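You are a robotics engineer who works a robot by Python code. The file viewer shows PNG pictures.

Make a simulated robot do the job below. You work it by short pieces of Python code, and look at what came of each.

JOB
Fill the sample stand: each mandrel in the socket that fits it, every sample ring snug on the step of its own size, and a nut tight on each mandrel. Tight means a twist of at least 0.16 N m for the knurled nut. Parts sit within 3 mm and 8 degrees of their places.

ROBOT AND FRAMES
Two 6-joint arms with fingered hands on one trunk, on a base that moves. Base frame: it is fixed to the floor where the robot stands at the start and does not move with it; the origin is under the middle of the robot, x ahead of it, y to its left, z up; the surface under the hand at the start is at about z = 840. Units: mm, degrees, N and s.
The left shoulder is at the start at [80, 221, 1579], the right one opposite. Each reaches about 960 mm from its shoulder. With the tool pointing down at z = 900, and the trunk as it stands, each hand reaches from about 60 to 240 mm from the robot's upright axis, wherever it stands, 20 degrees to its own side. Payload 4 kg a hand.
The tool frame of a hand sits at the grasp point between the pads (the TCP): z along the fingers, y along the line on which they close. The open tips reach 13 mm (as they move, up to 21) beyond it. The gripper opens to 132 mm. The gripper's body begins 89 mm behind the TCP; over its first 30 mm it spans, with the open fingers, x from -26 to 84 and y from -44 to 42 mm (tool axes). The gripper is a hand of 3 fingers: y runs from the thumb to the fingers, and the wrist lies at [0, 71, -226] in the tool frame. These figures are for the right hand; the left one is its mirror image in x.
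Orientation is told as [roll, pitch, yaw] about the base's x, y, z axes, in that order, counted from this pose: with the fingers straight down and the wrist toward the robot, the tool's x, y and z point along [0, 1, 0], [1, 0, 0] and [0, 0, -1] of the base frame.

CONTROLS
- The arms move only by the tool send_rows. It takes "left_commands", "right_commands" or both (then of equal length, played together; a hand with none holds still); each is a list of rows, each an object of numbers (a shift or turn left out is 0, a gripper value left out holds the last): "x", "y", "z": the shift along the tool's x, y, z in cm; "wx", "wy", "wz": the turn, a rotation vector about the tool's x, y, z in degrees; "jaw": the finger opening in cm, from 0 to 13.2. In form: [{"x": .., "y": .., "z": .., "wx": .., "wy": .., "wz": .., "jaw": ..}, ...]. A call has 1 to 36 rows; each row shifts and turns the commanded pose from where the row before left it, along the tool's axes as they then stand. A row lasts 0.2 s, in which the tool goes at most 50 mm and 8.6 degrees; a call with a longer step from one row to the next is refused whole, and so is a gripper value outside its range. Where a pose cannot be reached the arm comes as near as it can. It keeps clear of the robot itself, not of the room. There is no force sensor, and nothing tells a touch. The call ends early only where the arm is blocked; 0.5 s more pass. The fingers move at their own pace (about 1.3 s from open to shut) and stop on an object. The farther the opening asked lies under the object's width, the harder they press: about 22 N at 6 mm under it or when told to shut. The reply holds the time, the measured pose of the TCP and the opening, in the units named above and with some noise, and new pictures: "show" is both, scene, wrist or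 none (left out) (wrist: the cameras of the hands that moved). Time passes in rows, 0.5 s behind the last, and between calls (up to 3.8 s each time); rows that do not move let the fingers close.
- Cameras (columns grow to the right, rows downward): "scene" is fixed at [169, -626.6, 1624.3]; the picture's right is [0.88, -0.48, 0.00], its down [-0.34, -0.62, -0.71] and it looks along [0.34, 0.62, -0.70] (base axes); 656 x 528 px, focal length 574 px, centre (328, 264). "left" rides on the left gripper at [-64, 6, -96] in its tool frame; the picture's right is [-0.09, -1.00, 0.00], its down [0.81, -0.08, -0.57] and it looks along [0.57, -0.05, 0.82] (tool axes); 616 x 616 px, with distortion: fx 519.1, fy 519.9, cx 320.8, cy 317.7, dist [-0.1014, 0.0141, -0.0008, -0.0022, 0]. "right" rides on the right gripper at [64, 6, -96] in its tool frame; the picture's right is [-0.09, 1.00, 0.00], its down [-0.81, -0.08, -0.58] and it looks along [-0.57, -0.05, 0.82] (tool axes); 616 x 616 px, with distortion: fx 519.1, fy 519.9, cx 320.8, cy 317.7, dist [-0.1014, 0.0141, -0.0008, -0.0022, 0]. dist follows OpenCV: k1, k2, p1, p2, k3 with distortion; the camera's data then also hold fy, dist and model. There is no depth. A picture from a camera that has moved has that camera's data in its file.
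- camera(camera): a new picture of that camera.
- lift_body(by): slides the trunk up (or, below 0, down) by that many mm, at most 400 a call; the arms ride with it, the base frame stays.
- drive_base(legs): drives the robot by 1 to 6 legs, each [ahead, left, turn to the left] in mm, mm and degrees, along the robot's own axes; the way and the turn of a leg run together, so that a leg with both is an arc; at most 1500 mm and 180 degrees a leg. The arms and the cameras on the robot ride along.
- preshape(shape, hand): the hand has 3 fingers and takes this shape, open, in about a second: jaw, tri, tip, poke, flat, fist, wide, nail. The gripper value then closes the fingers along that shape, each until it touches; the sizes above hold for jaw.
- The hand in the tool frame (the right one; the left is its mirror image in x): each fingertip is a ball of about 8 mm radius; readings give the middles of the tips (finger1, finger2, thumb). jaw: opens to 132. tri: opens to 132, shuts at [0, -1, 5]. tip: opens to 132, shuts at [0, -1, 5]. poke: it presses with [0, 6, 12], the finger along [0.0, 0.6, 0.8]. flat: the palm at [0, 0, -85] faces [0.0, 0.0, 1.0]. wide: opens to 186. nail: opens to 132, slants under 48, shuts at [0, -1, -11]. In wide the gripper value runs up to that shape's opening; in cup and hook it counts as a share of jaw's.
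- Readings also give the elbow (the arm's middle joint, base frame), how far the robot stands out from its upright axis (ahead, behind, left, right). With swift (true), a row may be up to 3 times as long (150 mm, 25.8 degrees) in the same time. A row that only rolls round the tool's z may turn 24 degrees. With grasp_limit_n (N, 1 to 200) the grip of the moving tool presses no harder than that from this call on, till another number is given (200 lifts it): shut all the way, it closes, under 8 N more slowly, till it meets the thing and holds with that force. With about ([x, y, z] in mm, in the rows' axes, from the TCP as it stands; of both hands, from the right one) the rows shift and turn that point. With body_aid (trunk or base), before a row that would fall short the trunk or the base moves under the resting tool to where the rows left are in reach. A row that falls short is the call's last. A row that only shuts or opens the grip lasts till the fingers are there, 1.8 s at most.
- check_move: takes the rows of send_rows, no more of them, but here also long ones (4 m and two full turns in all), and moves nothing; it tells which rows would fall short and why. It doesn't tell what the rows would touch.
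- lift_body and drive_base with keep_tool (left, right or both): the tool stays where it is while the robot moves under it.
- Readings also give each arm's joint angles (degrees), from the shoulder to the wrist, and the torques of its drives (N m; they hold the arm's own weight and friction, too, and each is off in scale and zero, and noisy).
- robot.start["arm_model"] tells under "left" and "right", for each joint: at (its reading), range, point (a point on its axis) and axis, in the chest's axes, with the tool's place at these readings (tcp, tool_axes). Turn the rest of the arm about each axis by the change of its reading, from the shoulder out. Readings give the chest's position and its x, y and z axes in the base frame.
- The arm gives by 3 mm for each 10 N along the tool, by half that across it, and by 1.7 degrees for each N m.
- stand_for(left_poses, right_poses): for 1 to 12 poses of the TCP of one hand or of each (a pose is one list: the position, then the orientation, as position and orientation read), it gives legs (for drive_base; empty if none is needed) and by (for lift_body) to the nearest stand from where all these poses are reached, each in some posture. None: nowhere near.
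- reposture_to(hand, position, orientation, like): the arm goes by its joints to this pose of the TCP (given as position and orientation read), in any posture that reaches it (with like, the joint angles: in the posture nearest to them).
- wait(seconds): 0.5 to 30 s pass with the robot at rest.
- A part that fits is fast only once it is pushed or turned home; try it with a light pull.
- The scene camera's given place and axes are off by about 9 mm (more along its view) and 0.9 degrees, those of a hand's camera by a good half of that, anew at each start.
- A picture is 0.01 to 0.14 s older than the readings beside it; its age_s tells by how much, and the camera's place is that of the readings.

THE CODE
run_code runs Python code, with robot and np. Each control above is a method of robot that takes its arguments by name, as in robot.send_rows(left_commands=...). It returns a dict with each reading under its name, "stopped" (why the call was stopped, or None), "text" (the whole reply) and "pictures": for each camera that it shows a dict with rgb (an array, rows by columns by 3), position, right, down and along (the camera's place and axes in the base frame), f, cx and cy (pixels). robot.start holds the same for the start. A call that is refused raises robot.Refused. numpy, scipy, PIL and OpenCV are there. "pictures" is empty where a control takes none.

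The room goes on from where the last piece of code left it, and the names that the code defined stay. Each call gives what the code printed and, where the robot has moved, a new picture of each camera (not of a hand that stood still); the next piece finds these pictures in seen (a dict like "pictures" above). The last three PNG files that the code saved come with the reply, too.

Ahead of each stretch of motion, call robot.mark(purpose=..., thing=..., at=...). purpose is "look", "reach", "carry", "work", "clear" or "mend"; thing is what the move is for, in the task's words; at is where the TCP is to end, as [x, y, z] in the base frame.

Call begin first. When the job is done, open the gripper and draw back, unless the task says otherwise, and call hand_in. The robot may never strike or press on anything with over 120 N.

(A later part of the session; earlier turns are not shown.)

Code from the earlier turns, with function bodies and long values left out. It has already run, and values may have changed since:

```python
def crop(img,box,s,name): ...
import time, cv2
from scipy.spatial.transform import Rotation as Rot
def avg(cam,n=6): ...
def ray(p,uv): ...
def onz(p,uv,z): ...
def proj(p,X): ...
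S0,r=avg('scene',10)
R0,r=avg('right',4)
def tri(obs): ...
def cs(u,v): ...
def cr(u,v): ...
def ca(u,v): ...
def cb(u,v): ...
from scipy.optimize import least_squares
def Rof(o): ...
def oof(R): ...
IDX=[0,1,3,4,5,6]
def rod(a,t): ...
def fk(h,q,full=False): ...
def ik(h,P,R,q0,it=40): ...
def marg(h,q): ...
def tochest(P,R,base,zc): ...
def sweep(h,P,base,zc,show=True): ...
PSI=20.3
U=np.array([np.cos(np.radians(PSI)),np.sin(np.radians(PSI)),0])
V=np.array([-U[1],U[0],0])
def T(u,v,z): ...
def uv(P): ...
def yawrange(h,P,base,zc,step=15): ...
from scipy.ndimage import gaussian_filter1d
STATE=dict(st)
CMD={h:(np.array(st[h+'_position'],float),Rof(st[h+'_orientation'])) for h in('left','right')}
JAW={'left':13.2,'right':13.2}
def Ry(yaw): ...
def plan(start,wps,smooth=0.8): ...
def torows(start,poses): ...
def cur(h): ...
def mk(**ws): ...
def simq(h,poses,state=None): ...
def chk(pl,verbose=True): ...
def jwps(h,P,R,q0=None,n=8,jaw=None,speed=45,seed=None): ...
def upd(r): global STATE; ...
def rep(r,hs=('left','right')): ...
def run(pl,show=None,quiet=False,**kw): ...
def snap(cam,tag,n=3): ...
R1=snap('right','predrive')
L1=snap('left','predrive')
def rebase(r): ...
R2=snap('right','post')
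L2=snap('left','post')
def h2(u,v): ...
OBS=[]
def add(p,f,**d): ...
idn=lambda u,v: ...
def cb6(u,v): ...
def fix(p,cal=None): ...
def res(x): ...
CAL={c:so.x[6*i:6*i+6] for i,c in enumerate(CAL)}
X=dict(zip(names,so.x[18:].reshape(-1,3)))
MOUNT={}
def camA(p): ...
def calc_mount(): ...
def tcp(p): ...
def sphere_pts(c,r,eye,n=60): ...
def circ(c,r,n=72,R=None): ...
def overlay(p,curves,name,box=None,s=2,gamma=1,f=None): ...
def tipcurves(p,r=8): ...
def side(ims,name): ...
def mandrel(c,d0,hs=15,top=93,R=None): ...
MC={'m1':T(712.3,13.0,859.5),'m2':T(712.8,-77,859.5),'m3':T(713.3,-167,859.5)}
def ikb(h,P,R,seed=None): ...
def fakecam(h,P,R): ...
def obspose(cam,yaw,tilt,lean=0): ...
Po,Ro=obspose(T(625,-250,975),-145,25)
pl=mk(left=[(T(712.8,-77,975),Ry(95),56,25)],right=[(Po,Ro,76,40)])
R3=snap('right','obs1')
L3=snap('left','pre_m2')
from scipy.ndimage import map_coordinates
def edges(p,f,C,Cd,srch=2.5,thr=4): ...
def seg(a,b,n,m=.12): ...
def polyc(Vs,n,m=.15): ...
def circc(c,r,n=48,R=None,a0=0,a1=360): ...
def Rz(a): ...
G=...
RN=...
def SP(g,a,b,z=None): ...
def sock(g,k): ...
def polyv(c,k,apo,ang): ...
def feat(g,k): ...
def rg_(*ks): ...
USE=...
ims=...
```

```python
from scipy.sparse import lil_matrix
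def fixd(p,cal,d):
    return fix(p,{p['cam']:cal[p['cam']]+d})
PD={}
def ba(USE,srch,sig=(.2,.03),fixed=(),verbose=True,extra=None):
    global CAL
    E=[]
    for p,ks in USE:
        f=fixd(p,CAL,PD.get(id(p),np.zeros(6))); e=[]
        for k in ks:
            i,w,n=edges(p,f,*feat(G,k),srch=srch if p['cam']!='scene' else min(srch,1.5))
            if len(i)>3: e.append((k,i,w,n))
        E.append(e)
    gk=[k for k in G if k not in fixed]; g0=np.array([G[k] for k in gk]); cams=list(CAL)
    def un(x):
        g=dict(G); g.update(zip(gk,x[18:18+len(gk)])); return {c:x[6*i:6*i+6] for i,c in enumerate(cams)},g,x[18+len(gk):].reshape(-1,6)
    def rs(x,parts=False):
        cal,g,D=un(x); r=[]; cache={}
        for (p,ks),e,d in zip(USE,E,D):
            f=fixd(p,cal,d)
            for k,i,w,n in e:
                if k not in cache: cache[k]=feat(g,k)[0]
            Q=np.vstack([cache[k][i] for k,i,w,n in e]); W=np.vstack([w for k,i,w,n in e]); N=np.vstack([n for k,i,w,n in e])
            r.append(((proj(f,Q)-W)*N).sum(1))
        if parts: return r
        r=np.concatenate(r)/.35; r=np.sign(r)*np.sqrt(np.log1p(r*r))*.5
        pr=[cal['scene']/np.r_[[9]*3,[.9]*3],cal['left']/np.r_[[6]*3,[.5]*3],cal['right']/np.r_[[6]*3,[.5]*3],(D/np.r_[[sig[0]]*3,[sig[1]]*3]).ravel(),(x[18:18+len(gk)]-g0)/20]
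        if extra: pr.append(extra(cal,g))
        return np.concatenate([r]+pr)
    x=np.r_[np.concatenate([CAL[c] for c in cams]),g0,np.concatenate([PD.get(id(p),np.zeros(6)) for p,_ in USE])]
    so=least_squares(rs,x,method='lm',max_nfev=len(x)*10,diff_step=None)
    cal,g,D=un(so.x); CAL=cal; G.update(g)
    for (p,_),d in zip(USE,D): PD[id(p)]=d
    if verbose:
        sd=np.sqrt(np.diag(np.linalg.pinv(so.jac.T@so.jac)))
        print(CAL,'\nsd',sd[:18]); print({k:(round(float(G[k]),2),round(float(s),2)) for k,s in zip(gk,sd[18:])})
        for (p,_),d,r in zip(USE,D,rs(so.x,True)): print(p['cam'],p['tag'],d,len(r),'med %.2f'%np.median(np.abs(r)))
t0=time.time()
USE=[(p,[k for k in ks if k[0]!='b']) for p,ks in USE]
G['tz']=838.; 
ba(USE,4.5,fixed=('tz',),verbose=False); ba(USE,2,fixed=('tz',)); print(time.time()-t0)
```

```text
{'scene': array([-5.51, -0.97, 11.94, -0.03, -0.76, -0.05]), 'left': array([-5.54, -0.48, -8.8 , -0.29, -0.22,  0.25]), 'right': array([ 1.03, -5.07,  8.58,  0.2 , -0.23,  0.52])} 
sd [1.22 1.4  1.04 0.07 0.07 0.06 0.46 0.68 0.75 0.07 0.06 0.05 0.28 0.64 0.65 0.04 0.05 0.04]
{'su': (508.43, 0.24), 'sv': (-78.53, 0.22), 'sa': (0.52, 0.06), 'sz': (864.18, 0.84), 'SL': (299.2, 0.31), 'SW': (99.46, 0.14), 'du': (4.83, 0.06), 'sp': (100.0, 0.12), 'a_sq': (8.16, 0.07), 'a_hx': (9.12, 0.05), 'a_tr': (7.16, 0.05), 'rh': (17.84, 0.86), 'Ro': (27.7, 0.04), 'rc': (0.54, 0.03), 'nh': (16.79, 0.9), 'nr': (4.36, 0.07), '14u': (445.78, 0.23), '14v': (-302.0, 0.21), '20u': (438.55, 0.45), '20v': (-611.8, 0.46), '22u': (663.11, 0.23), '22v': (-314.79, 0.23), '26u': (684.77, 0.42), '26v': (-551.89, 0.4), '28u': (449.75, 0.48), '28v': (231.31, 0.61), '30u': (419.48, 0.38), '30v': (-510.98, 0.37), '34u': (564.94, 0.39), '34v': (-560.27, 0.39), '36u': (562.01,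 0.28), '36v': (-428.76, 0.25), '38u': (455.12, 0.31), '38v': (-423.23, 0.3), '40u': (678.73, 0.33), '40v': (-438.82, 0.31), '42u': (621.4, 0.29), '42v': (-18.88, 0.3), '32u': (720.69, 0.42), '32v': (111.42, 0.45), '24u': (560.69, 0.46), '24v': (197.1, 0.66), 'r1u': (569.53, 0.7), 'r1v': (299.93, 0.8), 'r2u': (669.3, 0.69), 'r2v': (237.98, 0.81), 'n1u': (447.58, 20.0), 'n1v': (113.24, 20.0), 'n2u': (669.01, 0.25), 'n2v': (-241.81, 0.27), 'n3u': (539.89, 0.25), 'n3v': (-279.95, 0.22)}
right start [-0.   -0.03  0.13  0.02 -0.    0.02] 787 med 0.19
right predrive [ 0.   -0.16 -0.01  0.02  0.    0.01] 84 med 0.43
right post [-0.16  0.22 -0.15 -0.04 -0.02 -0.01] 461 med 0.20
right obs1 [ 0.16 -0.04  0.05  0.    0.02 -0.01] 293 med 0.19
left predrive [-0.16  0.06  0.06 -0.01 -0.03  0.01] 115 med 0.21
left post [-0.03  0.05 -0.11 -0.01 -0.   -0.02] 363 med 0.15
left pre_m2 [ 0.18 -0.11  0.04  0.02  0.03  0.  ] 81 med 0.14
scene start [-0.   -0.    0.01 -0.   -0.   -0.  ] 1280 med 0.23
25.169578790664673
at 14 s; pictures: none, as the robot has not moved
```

```python
G['rh']-=2;G['nh']-=2;G['tz']=840.
def fx(p): return fixd(p,CAL,PD.get(id(p),np.zeros(6)))
add(L3,h2,kFL=(50,43))
for k in('m1','m2','kNL','kNR','kFR','n1'):
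    Xk,e=tri([(fx(p),w) for p,kk,w in OBS if kk==k]); print(k,uv(Xk),e)
print(uv(onz(fx(L2),h2(1127,287),955.5)),uv(onz(fx(L2),h2(667,237),955.5)),uv(onz(fx(L2),h2(184,204),955.5)))
def mandrel(c,d0,R=None,hs=16,top=93.5,ch=1.2):
    R=np.eye(3) if R is None else R; c=np.array(c,float); cv=[circ(c,d0/2,R=R)]
    for k in range(5): cv.append((circ(c+R@[0,0,hs*(k+1)],d0/2-3*k-ch,R=R),(255,255,0)))
    cv.append((circ(c+R@[0,0,top],3.2,R=R),(255,0,0)))
    return cv
MC={'m1':T(712.3,13.3,862),'m2':T(713,-76.7,862),'m3':T(713.7,-166.7,862)}
side([overlay(L3,mandrel(MC[k],d),None,b,4,.8,fx(L3)) for k,d,b in(('m1',40,(0,50,170,230)),('m2',42,(270,85,400,275)),('m3',38,(485,130,616,310)))],'a.png')
side([overlay(L2,mandrel(MC[k],d),None,b,5,.8,fx(L2)) for k,d,b in(('m1',40,(75,10,205,140)),('m2',42,(280,10,380,140)),('m3',38,(455,40,585,170)))],'b.png')
side([overlay(R3,tipcurves(R3),None,(0,180,616,460),1.5,.7),overlay(L3,tipcurves(L3),None,(60,170,616,450),1.5,.7)],'c.png')
```

```text
m1 [711.93  12.92 956.65] [0.9, 1.0, 0.4]
m2 [712.81 -76.77 956.31] [1.0, 1.2, 0.4]
kNL [680.54  46.86 863.88] [0.0, 0.0]
kNR [ 682.6  -202.01  862.27] [0.5, 0.7, 0.7]
kFR [ 745.97 -201.22  862.68] [0.3, 0.3]
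n1 [448.29 112.6  854.94] [0.2, 0.2]
[ 714.06 -166.5   955.5 ] [713.53 -76.4  955.5 ] [712.58  13.17 955.5 ]
at 14 s; pictures: a.png, b.png, c.png
```

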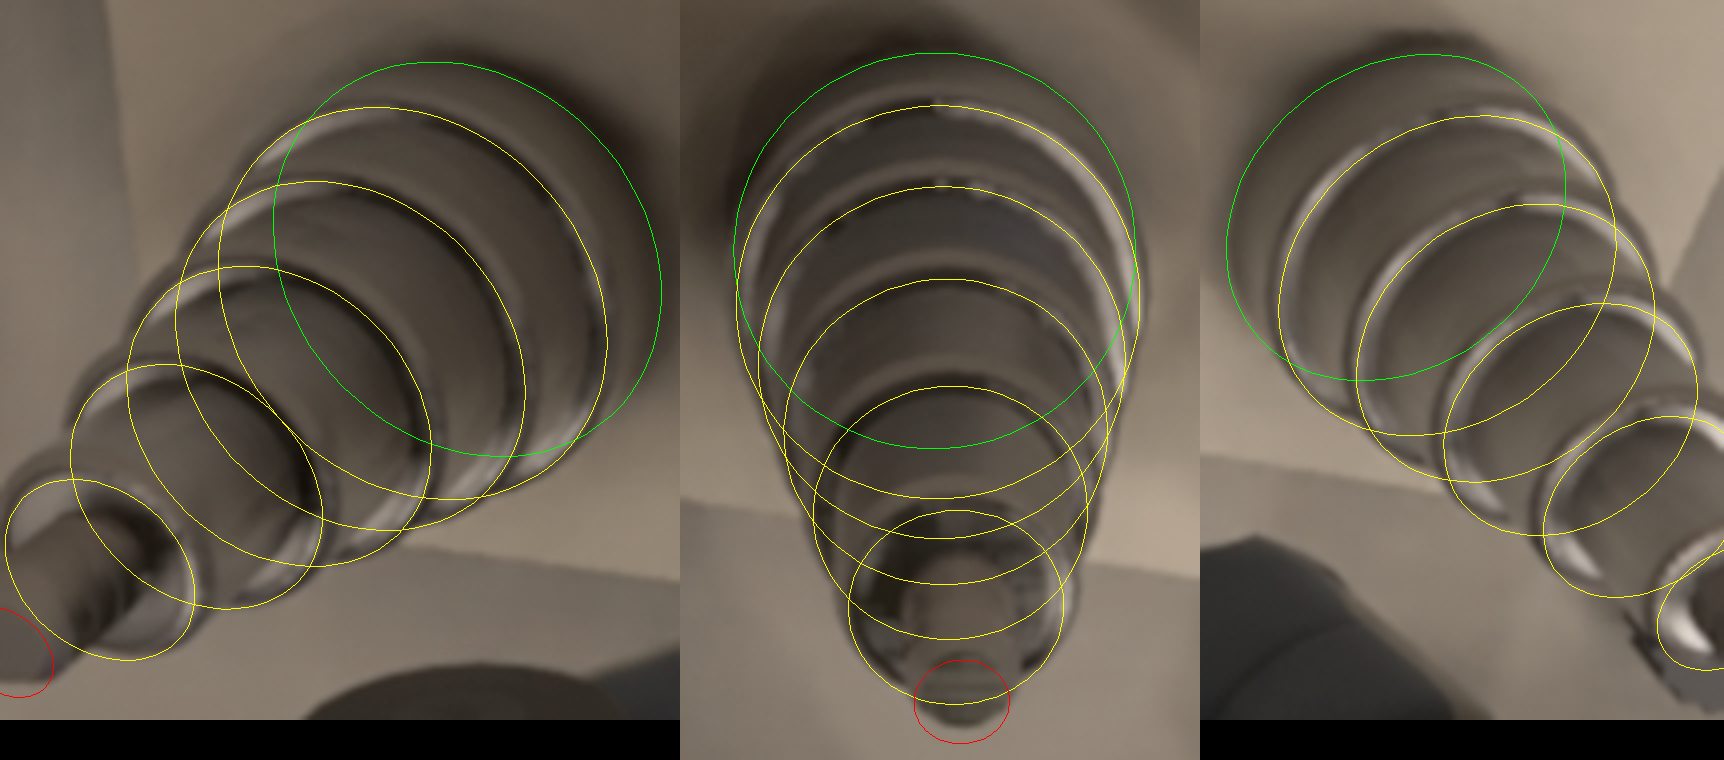

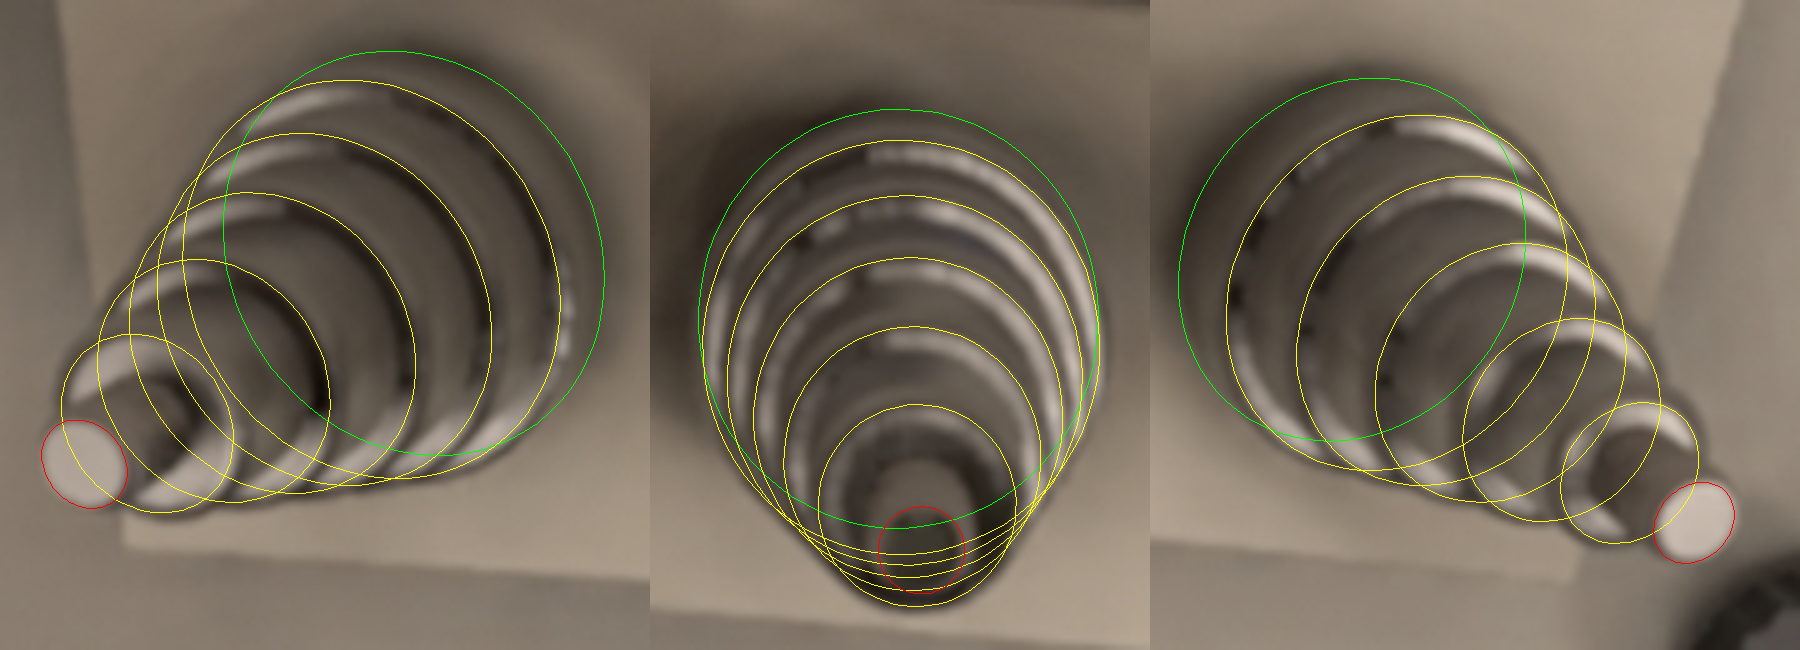

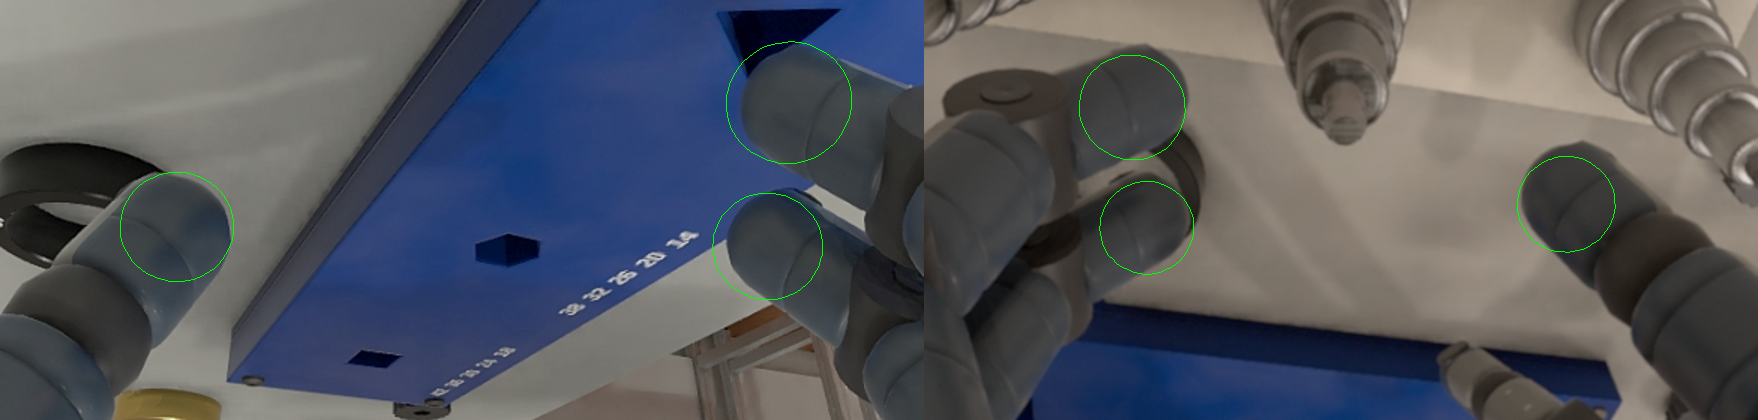

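```python
def sync(p):
    CMD[p['cam']]=tcp(p)
def info(p,des=None):
    P,R=tcp(p); C=des or CMD[p['cam']]
    print(p['cam'],p['tag'],'tcp',uv(P),'err',uv(P-C[0]),'drot',uv(Rot.from_matrix(R@C[1].T).as_rotvec(degrees=True)),'yaw %.1f'%(oof(R)[2]-PSI))
def still(h,n,jaw=None):
    return [(CMD[h][0],CMD[h][1],JAW[h]*10 if jaw is None else jaw)]*n
def addjaw(poses,jaw,n=1):
    return poses+[(poses[-1][0],poses[-1][1],jaw)]*n
info(L2,(np.array(L2['state']['left_position']),Rof(L2['state']['left_orientation'])))
sync(L3);sync(R3)
Rg=Ry(95); Pg=T(713.2,-76.6,891.5)-Rg@np.array([0.2,1.0,0])
robot.mark(purpose='reach',thing='mandrel 42',at=Pg.tolist())
pl={'left':addjaw(plan(cur('left'),[(Pg+[0,0,60],Rg,52,25),(Pg,Rg,52,18)]),25,1)}
r=run(pl)
L4=snap('left','grip_m2'); info(L4); print(r['right_gripper_width'],r['right_fingertips'])
```

```text
left post tcp [ 693.68  -79.39 1049.62] err [-1.78 -0.3  -0.08] drot [-0.14  0.01 -0.06] yaw 90.3
t 16.6 stopped None chest [246.8, -56.6, 1578.6]
left uvz [715.46 -76.89 891.9 ] err uvz [1.97 0.68 0.4 ] ori [-0.4, 0.1, 115.1] drot [-0.07 -0.41 -0.2 ] w 30.4 
   tips [[-12.6, 20.7, 3.8], [12.6, 24.6, 4.9], [0.1, -20.3, 3.4]] 
   q [-12.7, 9.3, 0.0, 70.8, 40.4, -71.1, 96.5] tq [-0.74, 12.04, 0.33, 6.55, 0.26, -0.24, 0.07]
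left grip_m2 tcp [714.51 -78.67 890.99] err [ 1.02 -1.09 -0.51] drot [ 0.02 -0.28 -0.13] yaw 94.9
75.7 [[12.1, 46.2, 5.1], [-11.8, 46.6, 5.2], [0.1, -47.7, 3.8]]
at 17 s; pictures: scene, left
```

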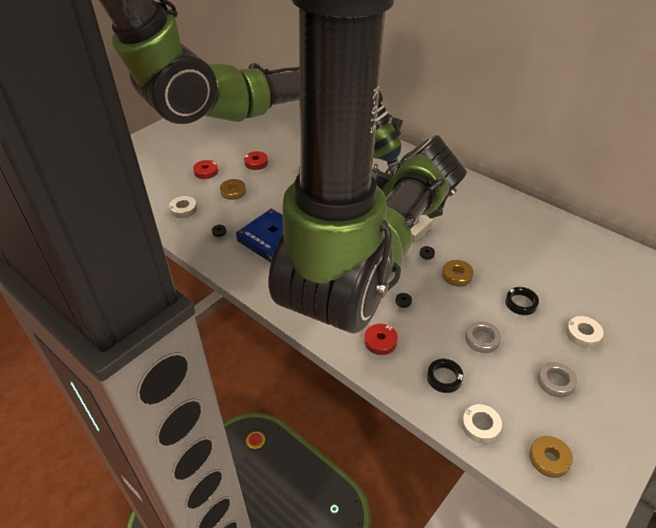

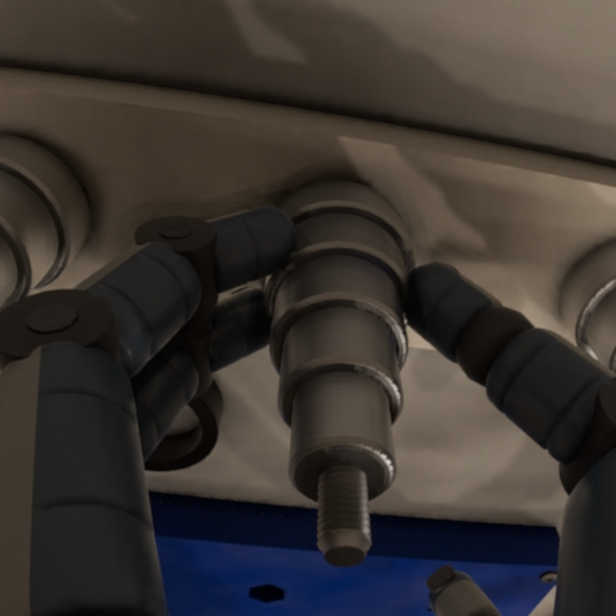

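```python
def cylsil(c,ax,r,z0,z1,eye,n=8):
    out=[]; d=eye-c; d=d-ax*(d@ax); D=np.linalg.norm(d); d/=D; s=np.cross(ax,d); ca_=r/D; sa_=np.sqrt(1-ca_**2)
    for sg in(1,-1):
        o=c+r*(ca_*d+sg*sa_*s); out.append(seg(o+ax*z0,o+ax*z1,n,.05))
    return np.vstack([a for a,b in out]),np.vstack([b for a,b in out])
def msil(c,d0,eye,R=np.eye(3)):
    ax=R[:,2]; o=[cylsil(c,ax,d0/2-3*k,16*k+1,16*k+14.5,eye)[0] for k in range(5)]+[cylsil(c,ax,4,81,91.5,eye)[0]]
    return [(q[None],(0,255,255)) for a in o for q in a]
c=T(713.2,-76.6,862)
overlay(L4,mandrel(c,42)+msil(c,42,fix(L4)['position'])+tipcurves(L4),'a.png',(200,160,480,590),3,.6)
overlay(L4,[],'b.png',(200,160,480,590),3,.6)
```

```text
at 17 s; pictures: a.png, b.png
```

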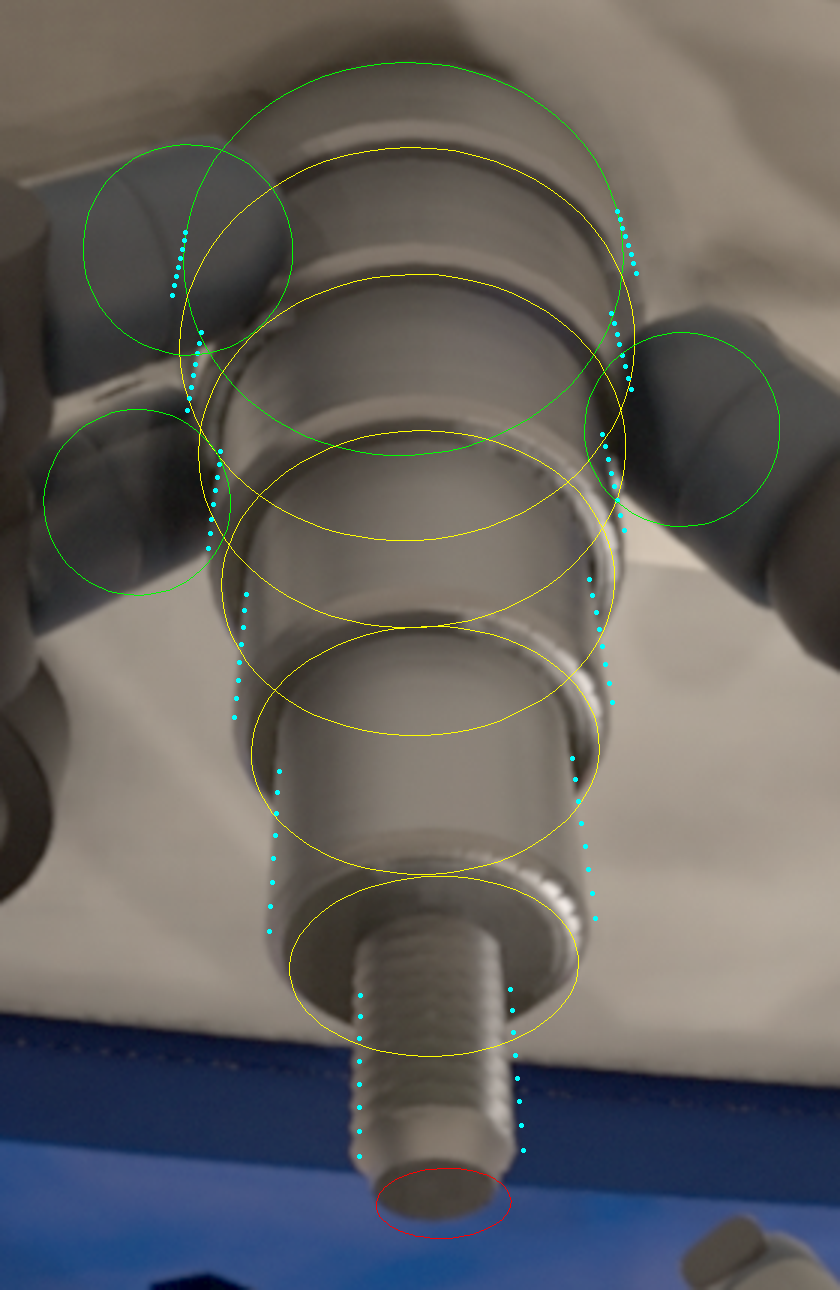

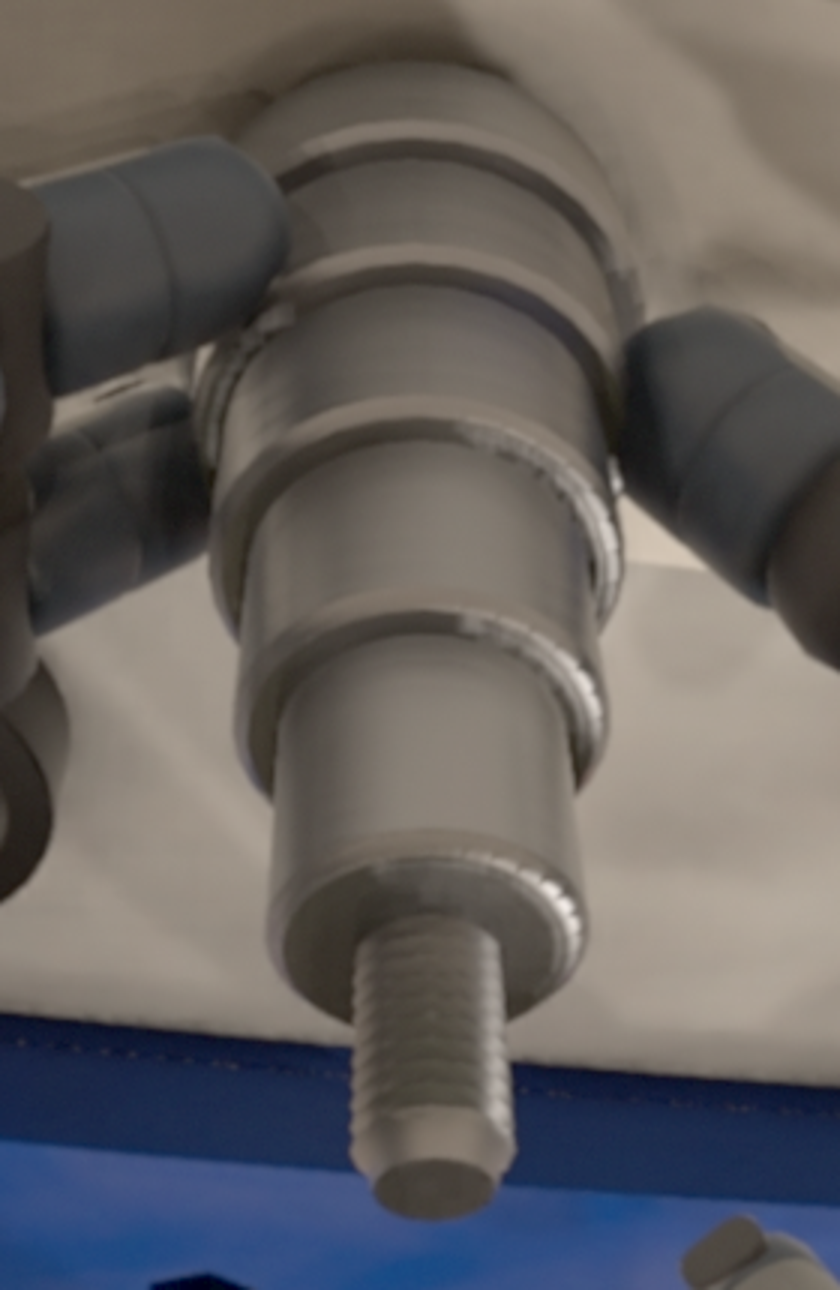

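```python
SQ=sock(G,'sq'); print(uv(SQ))
P0,Rg=CMD['left']; Ph=SQ+[0,0,71]-Rg@np.array([1.1,2.0,0])
robot.mark(purpose='carry',thing='mandrel 42',at=Ph.tolist())
pl={'left':plan(cur('left'),[(P0+[0,0,26],None,None,10),(P0+[0,0,52],None,None,20),(P0+T(-70,10,55),None,None,35),(Ph,None,None,35)])}
r=run(pl)
L5=snap('left','hover_sq');R5=snap('right','hover_sq'); info(L5);info(R5)
overlay(R5,[],'a.png',(170,380,350,616),5,.6)
```

```text
[512.36  21.51 864.18]
t 19.6 stopped None chest [244.3, -56.2, 1579.7]
left uvz [517.2   20.97 935.1 ] err uvz [ 3.56  1.35 -0.08] ori [-0.4, 0.3, 115.1] drot [-0.26 -0.42 -0.2 ] w 30.3 
   tips [[-12.6, 20.7, 3.8], [12.6, 24.6, 4.9], [0.1, -20.3, 3.4]] 
   q [1.5, -24.0, 0.0, 110.3, 40.4, -85.0, 89.5] tq [-0.42, 1.91, 0.42, 8.42, 0.49, -0.23, 0.03]
left hover_sq tcp [515.26  21.54 935.59] err [1.62 1.92 0.4 ] drot [-0.17 -0.32 -0.16] yaw 94.8
right hover_sq tcp [ 574.38 -165.    913.41] err [-0.23 -0.07  0.14] drot [-0.03 -0.01  0.01] yaw -145.1
at 20 s; pictures: scene, left, a.png
```

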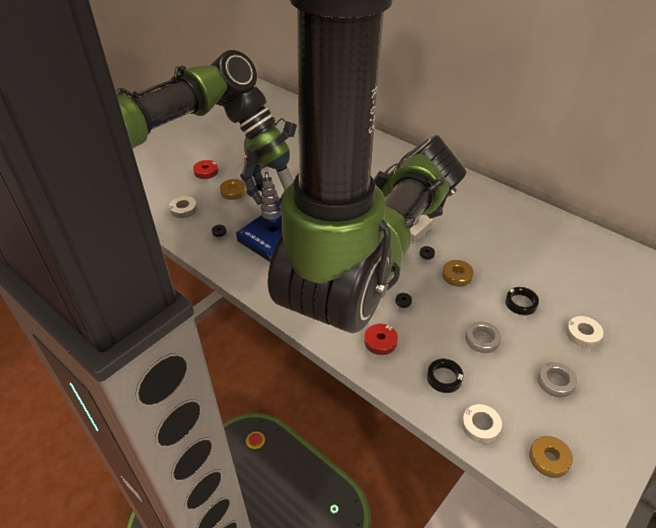

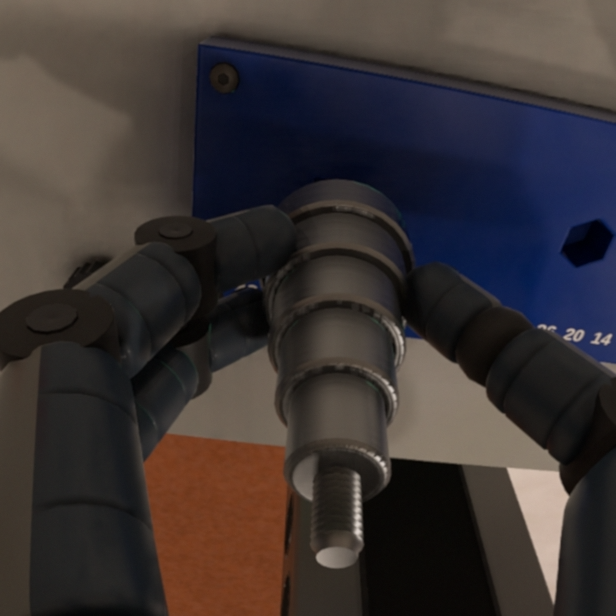

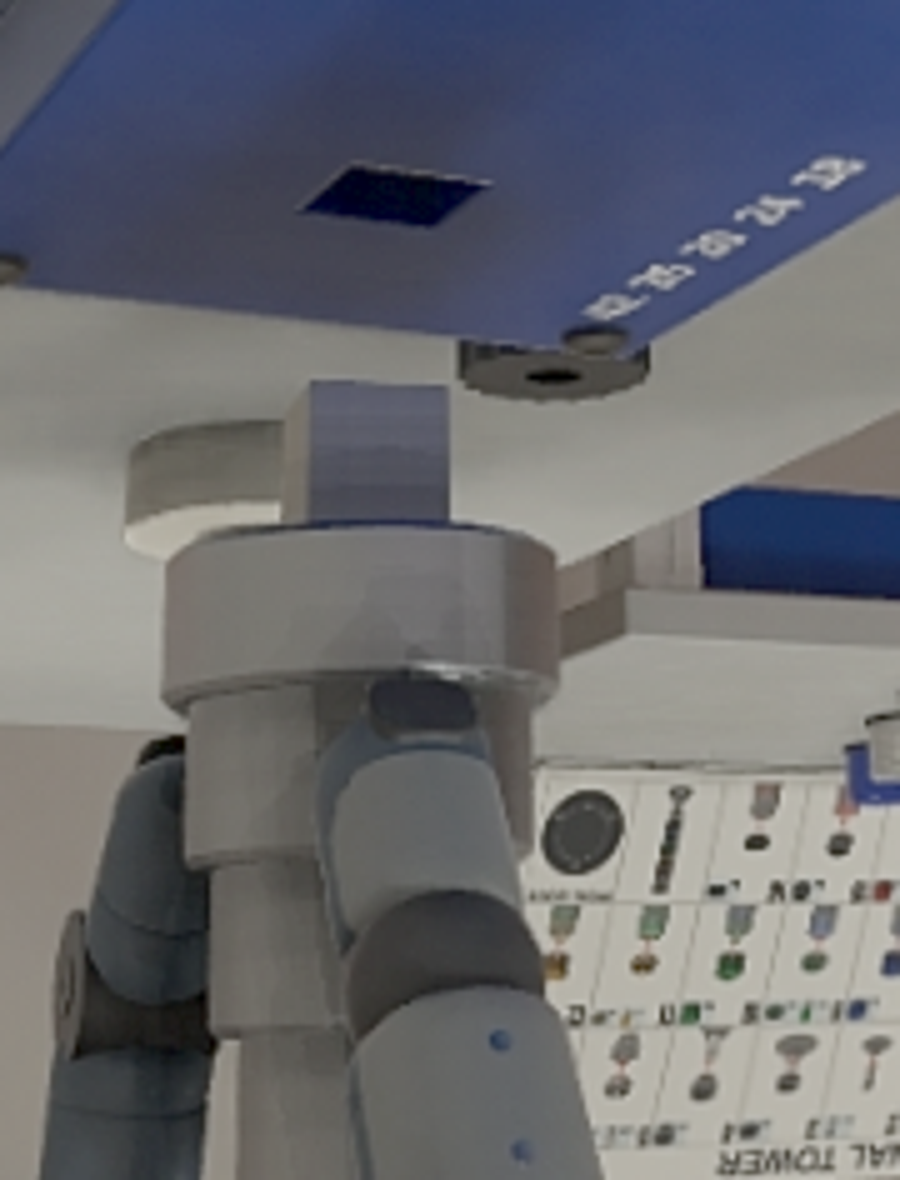

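```python
MD=dict(fl=20.,fa=7.5,top=93.5,tr=2.9,t5=79.)
def mpose(m): return T(m['u'],m['v'],m['z']), Rot.from_rotvec(np.radians(m['a']*U+m['b']*V)).as_matrix()
def mfeat(m,k,eye):
    c,R=mpose(m); ax=R[:,2]; d0=m['d0']
    az=np.degrees(np.arctan2(*(eye-c)[[1,0]]))
    if k[0]=='s':
        i=int(k[1]); A,B=cylsil(c,ax,d0/2-3*i+m['dr'] if i<5 else 3.9,16*i+(2 if i else .5),min(16*i+14,91),eye,10)
        sl={'a':slice(0,10),'b':slice(10,20)}.get(k[2:],slice(0,20)); return A[sl],B[sl]
    if k=='base': return circc(c,d0/2+m['dr'],24,R,az-65,az+65)
    if k=='tip': return circc(c+ax*m['top'],m['tr'],24,R)
    if k=='t5': return circc(c+ax*m['t5'],d0/2-12-1,24,R,az-80,az+80)
    Vs=polyv(np.zeros(3),m['k'],m['fa'],PSI+m['ang']); n=len(Vs)
    dirs=[(np.degrees(np.arctan2(*(Vs[i]+Vs[(i+1)%n])[[1,0]]))-az+180)%360-180 for i in range(n)]
    vis=[i for i in range(n) if abs(dirs[i])<85]; W=lambda v,z:c+R@(v+[0,0,z])
    if k=='fv':
        o=[seg(W(Vs[i],-m['fl']),W(Vs[i],-m['fl']*.35),10,.12) for i in sorted({j%n for i in vis for j in(i,i+1)})]
    if k=='fb': o=[seg(W(Vs[i],-m['fl']),W(Vs[(i+1)%n],-m['fl']),8,.2) for i in vis]
    return np.vstack([a for a,b in o]),np.vstack([b for a,b in o])
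def camfit(p,ks,srch=3,sig=(.25,.04)):
    for s in(srch,1.5):
        f=fx(p); E=[(feat(G,k)[0],)+edges(p,f,*feat(G,k),srch=s) for k in ks]
        Q=np.vstack([C[i] for C,i,w,n in E]);W=np.vstack([e[2] for e in E]);N=np.vstack([e[3] for e in E])
        def rs(d):
            r=((proj(fixd(p,CAL,d),Q)-W)*N).sum(1)/.35
            return np.r_[np.sign(r)*np.sqrt(np.log1p(r*r))*.5,d/np.r_[[sig[0]]*3,[sig[1]]*3]]
        PD[id(p)]=least_squares(rs,PD.get(id(p),np.zeros(6))+1e-3).x
    print('camfit',p['cam'],PD[id(p)],len(Q),'med %.2f'%np.median(np.abs(((proj(fx(p),Q)-W)*N).sum(1))))
def mfit(m,use,free,srchs=(4,2,1.5),thr=2.5):
    for s in srchs:
        E=[(p,fx(p),k)+edges(p,fx(p),*mfeat(m,k,fx(p)['position']),srch=s*(2 if p['cam']=='left' and s>2 else 1),thr=thr) for p,ks in use for k in ks]
        E=[e for e in E if len(e[3])>1]; x0=np.array([m[k] for k in free])
        def rs(x,parts=False):
            mm=dict(m); mm.update(zip(free,x)); r=[]
            for p,f,k,i,w,n in E:
                C=mfeat(mm,k,f['position'])[0]; r.append(((proj(f,C[np.minimum(i,len(C)-1)])-w)*n).sum(1))
            if parts: return r
            r=np.concatenate(r)/(.5 if s<=2 else 1.5); return np.r_[np.sign(r)*np.sqrt(np.log1p(r*r)),(x-x0)/10]
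        so=least_squares(rs,x0); m.update(zip(free,so.x))
    sd=np.sqrt(np.diag(np.linalg.pinv(so.jac.T@so.jac)))
    print({k:(round(float(m[k]),2),round(float(s),2)) for k,s in zip(free,sd)})
    print([(e[0]['cam'][0],e[2],len(r),round(float(np.median(np.abs(r))),2)) for e,r in zip(E,rs(so.x,True))])
    return m
def mshow(m,p,ks,box,s,name=None):
    f=fx(p); return overlay(p,[q[None] for k in ks for q in mfeat(m,k,f['position'])[0]]+[q[None] for k in('sq','hx','tr') for q in feat(G,k)[0]],name,box,s,.6,f)
camfit(R5,['eL','eF','sq','hx','tr']);camfit(L5,['eL','eF','eN','hx'])
P,R=tcp(L5); c=uv(P+R@[1.1,2.0,29])
m=dict(MD,u=c[0],v=c[1],z=c[2],a=-.8,b=-.3,ang=-12,d0=42,k='sq',dr=0.)
kR=['s0','s1','s2a','s3a','base','fv','fb'];kL=['s2','s3','s4','s5','base','tip']
side([mshow(m,R5,kR,(180,400,300,616),5),mshow(m,L5,kL,(240,160,440,590),2.5)],'a.png')
```

```text
camfit right [ 0.2   0.06  0.14  0.    0.03 -0.01] 132 med 0.18
camfit left [ 0.67 -0.15 -0.34  0.02  0.06  0.03] 48 med 0.24
at 20 s; pictures: a.png
```

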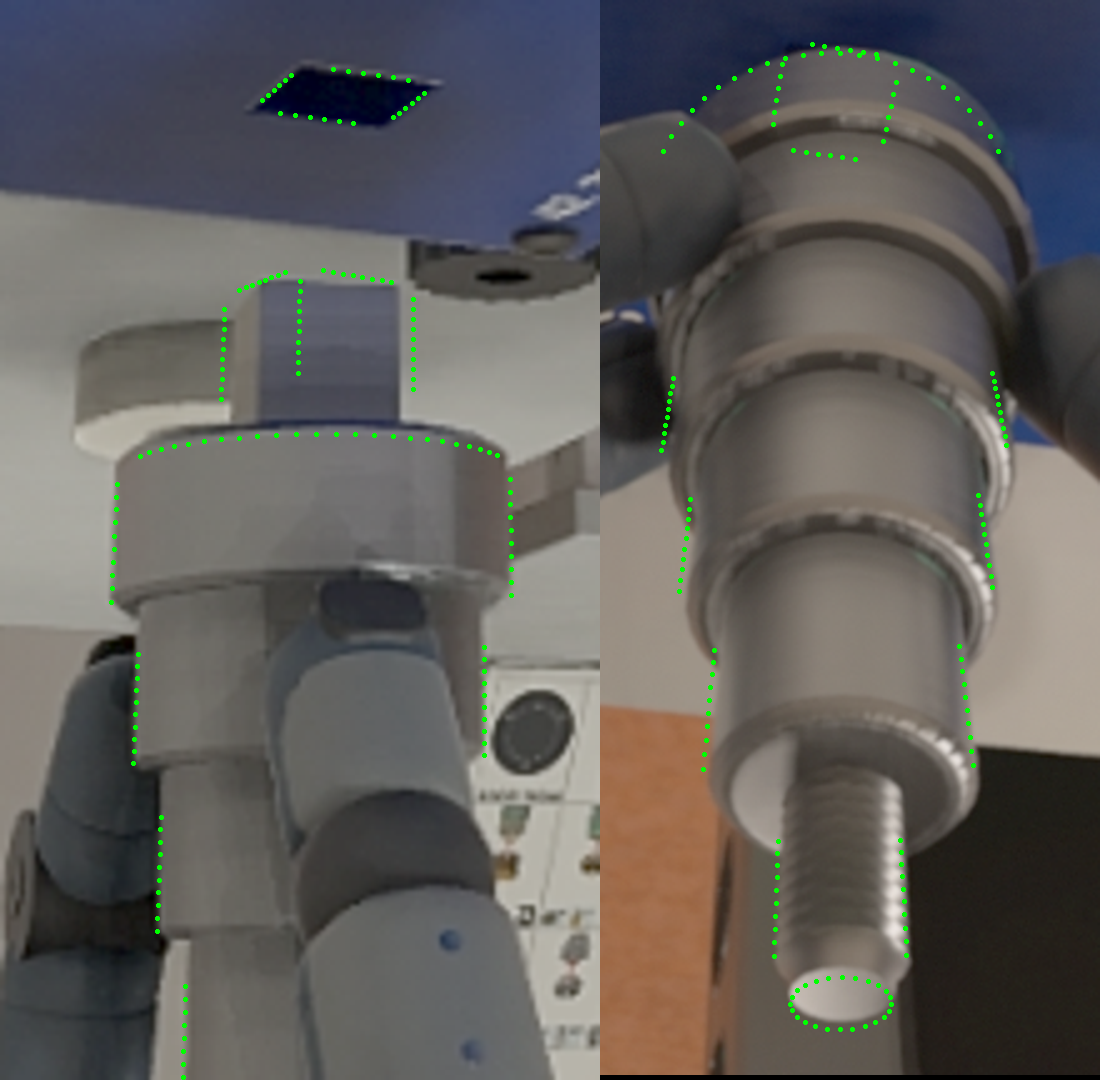

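```python
m.update(ang=10,fl=19.5)
m=mfit(m,[(R5,kR),(L5,kL)],['u','v','z','a','b','ang','fl','fa','top','tr','dr'])
side([mshow(m,R5,kR,(180,400,300,616),5),mshow(m,L5,kL,(240,160,440,590),2.5)],'a.png')
c,Rm=mpose(m); P,R=tcp(L5); print('in hand',R.T@(c-P),R.T@Rm[:,2], 'foot end',uv(c-Rm[:,2]*m['fl']),'socket',uv(SQ),G['sa'])
```

```text
{'u': (514.88, 0.04), 'v': (22.26, 0.04), 'z': (905.72, 0.08), 'a': (-1.43, 0.04), 'b': (-0.9, 0.08), 'ang': (10.26, 0.47), 'fl': (17.81, 0.12), 'fa': (7.66, 0.05), 'top': (93.6, 0.11), 'tr': (2.99, 0.03), 'dr': (-0.11, 0.02)}
[('r', 's0', 20, 0.16), ('r', 's1', 19, 0.24), ('r', 's2a', 10, 0.18), ('r', 's3a', 6, 0.14), ('r', 'base', 19, 0.45), ('r', 'fv', 28, 0.05), ('r', 'fb', 16, 0.1), ('l', 's2', 16, 0.39), ('l', 's3', 16, 0.28), ('l', 's4', 19, 0.17), ('l', 's5', 20, 0.21), ('l', 'base', 20, 0.15), ('l', 'tip', 22, 0.05)]
in hand [ 0.47  0.85 29.86] [ 0.01  0.02 -1.  ] foot end [515.16  21.81 887.92] socket [512.36  21.51 864.18] 0.5175685058723948
at 20 s; pictures: a.png
```

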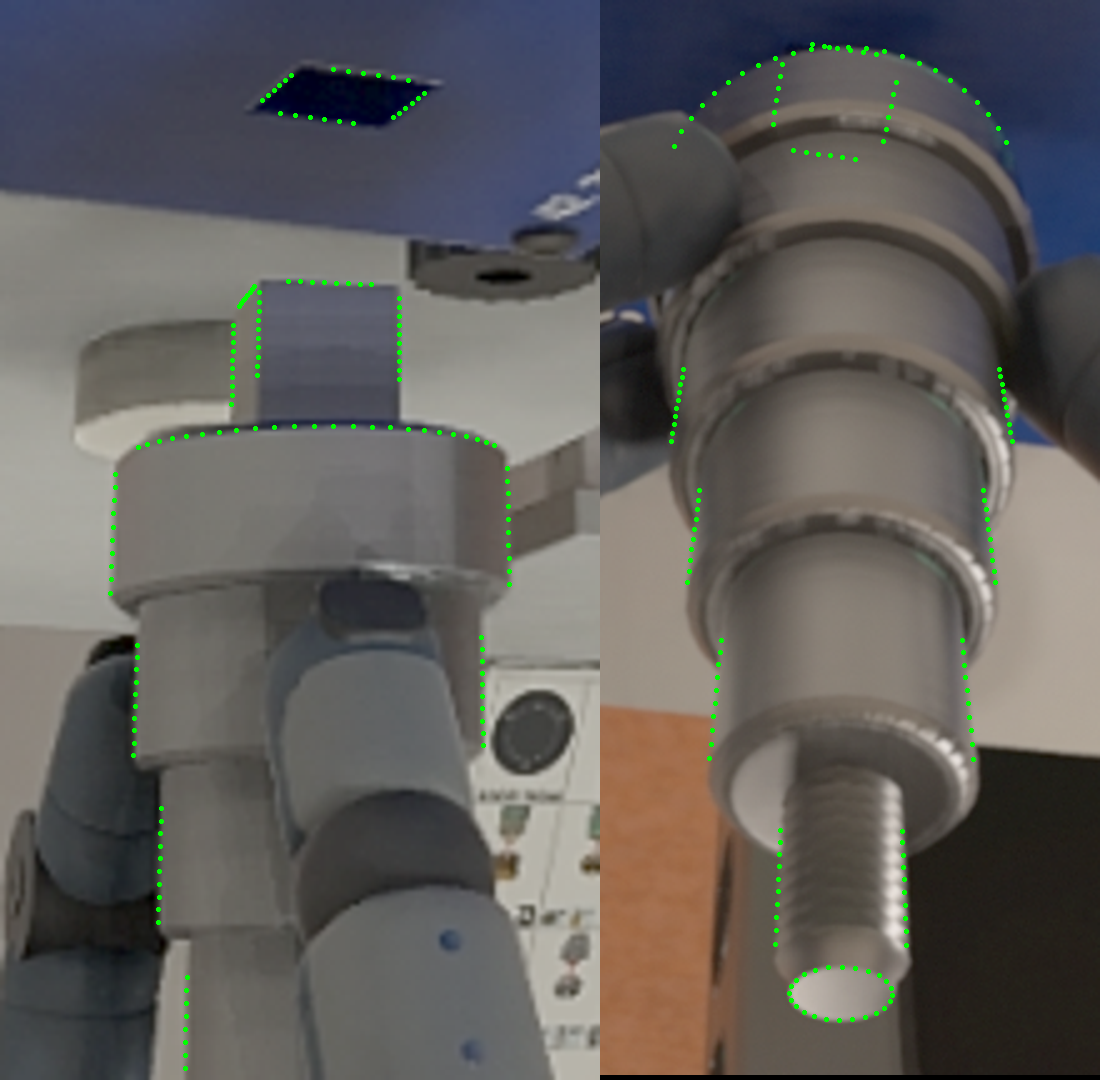

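```python
def align(m,p,target,dang):
    """TCP pose that brings the mandrel's base to target, upright, turned by dang; p: picture of the holding hand"""
    c,Rm=mpose(m); P,R=tcp(p); D=Rz(dang)@Rm.T
    return target+D@(P-c),D@R
sync(L5)
Pn,Rn=align(m,L5,SQ+[0,0,21],G['sa']-m['ang'])
robot.mark(purpose='carry',thing='mandrel 42',at=Pn.tolist())
r=run(mk(left=[(Pn,Rn,None,10)]))
L6=snap('left','over_sq');R6=snap('right','over_sq'); info(L6)
def follow(m,pa,pb):
    c,Rm=mpose(m); Pa,Ra=tcp(pa);Pb,Rb=tcp(pb); D=Rb@Ra.T; c2=uv(Pb+D@(c-Pa)); R2_=D@Rm; ax=R2_[:,2]
    mm=dict(m); mm.update(u=c2[0],v=c2[1],z=c2[2],a=-np.degrees(ax@V),b=np.degrees(ax@U),ang=m['ang']+np.degrees(np.arctan2(R2_[1,0],R2_[0,0]))); return mm
m=follow(m,L5,L6); print({k:round(m[k],2) for k in('u','v','z','a','b','ang')})
camfit(R6,['eL','eF','hx','tr']);camfit(L6,['eL','eF','eN','hx'])
m=mfit(m,[(R6,kR),(L6,kL)],['u','v','z','a','b','ang'],(2,1.5))
c,Rm=mpose(m); print('foot end - socket',uv(c-Rm[:,2]*m['fl']-SQ))
side([mshow(m,R6,kR,(190,390,310,530),7),overlay(R6,[],None,(190,390,310,530),7,.6)],'a.png')
```

```text
t 21.1 stopped None chest [244.5, -56.1, 1579.7]
left uvz [511.73  18.3  914.6 ] err uvz [-1.21 -1.62 -0.41] ori [0.5, -1.5, 105.4] drot [0.2  0.01 0.  ] w 30.6 
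   tips [[-12.6, 20.7, 3.8], [12.6, 24.6, 4.9], [0.1, -20.3, 3.4]] 
   q [-0.9, -21.9, 0.0, 105.6, 38.4, -88.2, 83.0] tq [-1.08, 3.36, 0.36, 7.58, 0.48, -0.37, 0.0]
left over_sq tcp [511.45  17.7  911.91] err [-1.49 -2.23 -3.1 ] drot [0.14 0.08 0.06] yaw 85.2
{'u': np.float64(510.83), 'v': np.float64(19.36), 'z': np.float64(882.09), 'a': np.float64(0.14), 'b': np.float64(0.08), 'ang': np.float64(0.58)}
camfit right [ 0.2   0.03  0.07 -0.01  0.03 -0.01] 99 med 0.16
camfit left [-0.    0.26  0.12 -0.02 -0.    0.  ] 19 med 0.21
{'u': (511.17, 0.06), 'v': (19.75, 0.09), 'z': (882.62, 0.06), 'a': (0.42, 0.07), 'b': (0.18, 0.07), 'ang': (2.68, 0.74)}
[('r', 's0', 19, 0.22), ('r', 's1', 13, 0.16), ('r', 's2a', 9, 0.13), ('r', 's3a', 10, 0.08), ('r', 'base', 4, 1.04), ('r', 'fv', 22, 0.05), ('r', 'fb', 8, 0.12), ('l', 's2', 7, 0.64), ('l', 's3', 10, 0.26), ('l', 's4', 6, 0.36), ('l', 's5', 7, 0.81), ('l', 'base', 2, 1.46), ('l', 'tip', 15, 0.51)]
foot end - socket [-1.25 -1.63  0.63]
at 21 s; pictures: scene, left, a.png
```

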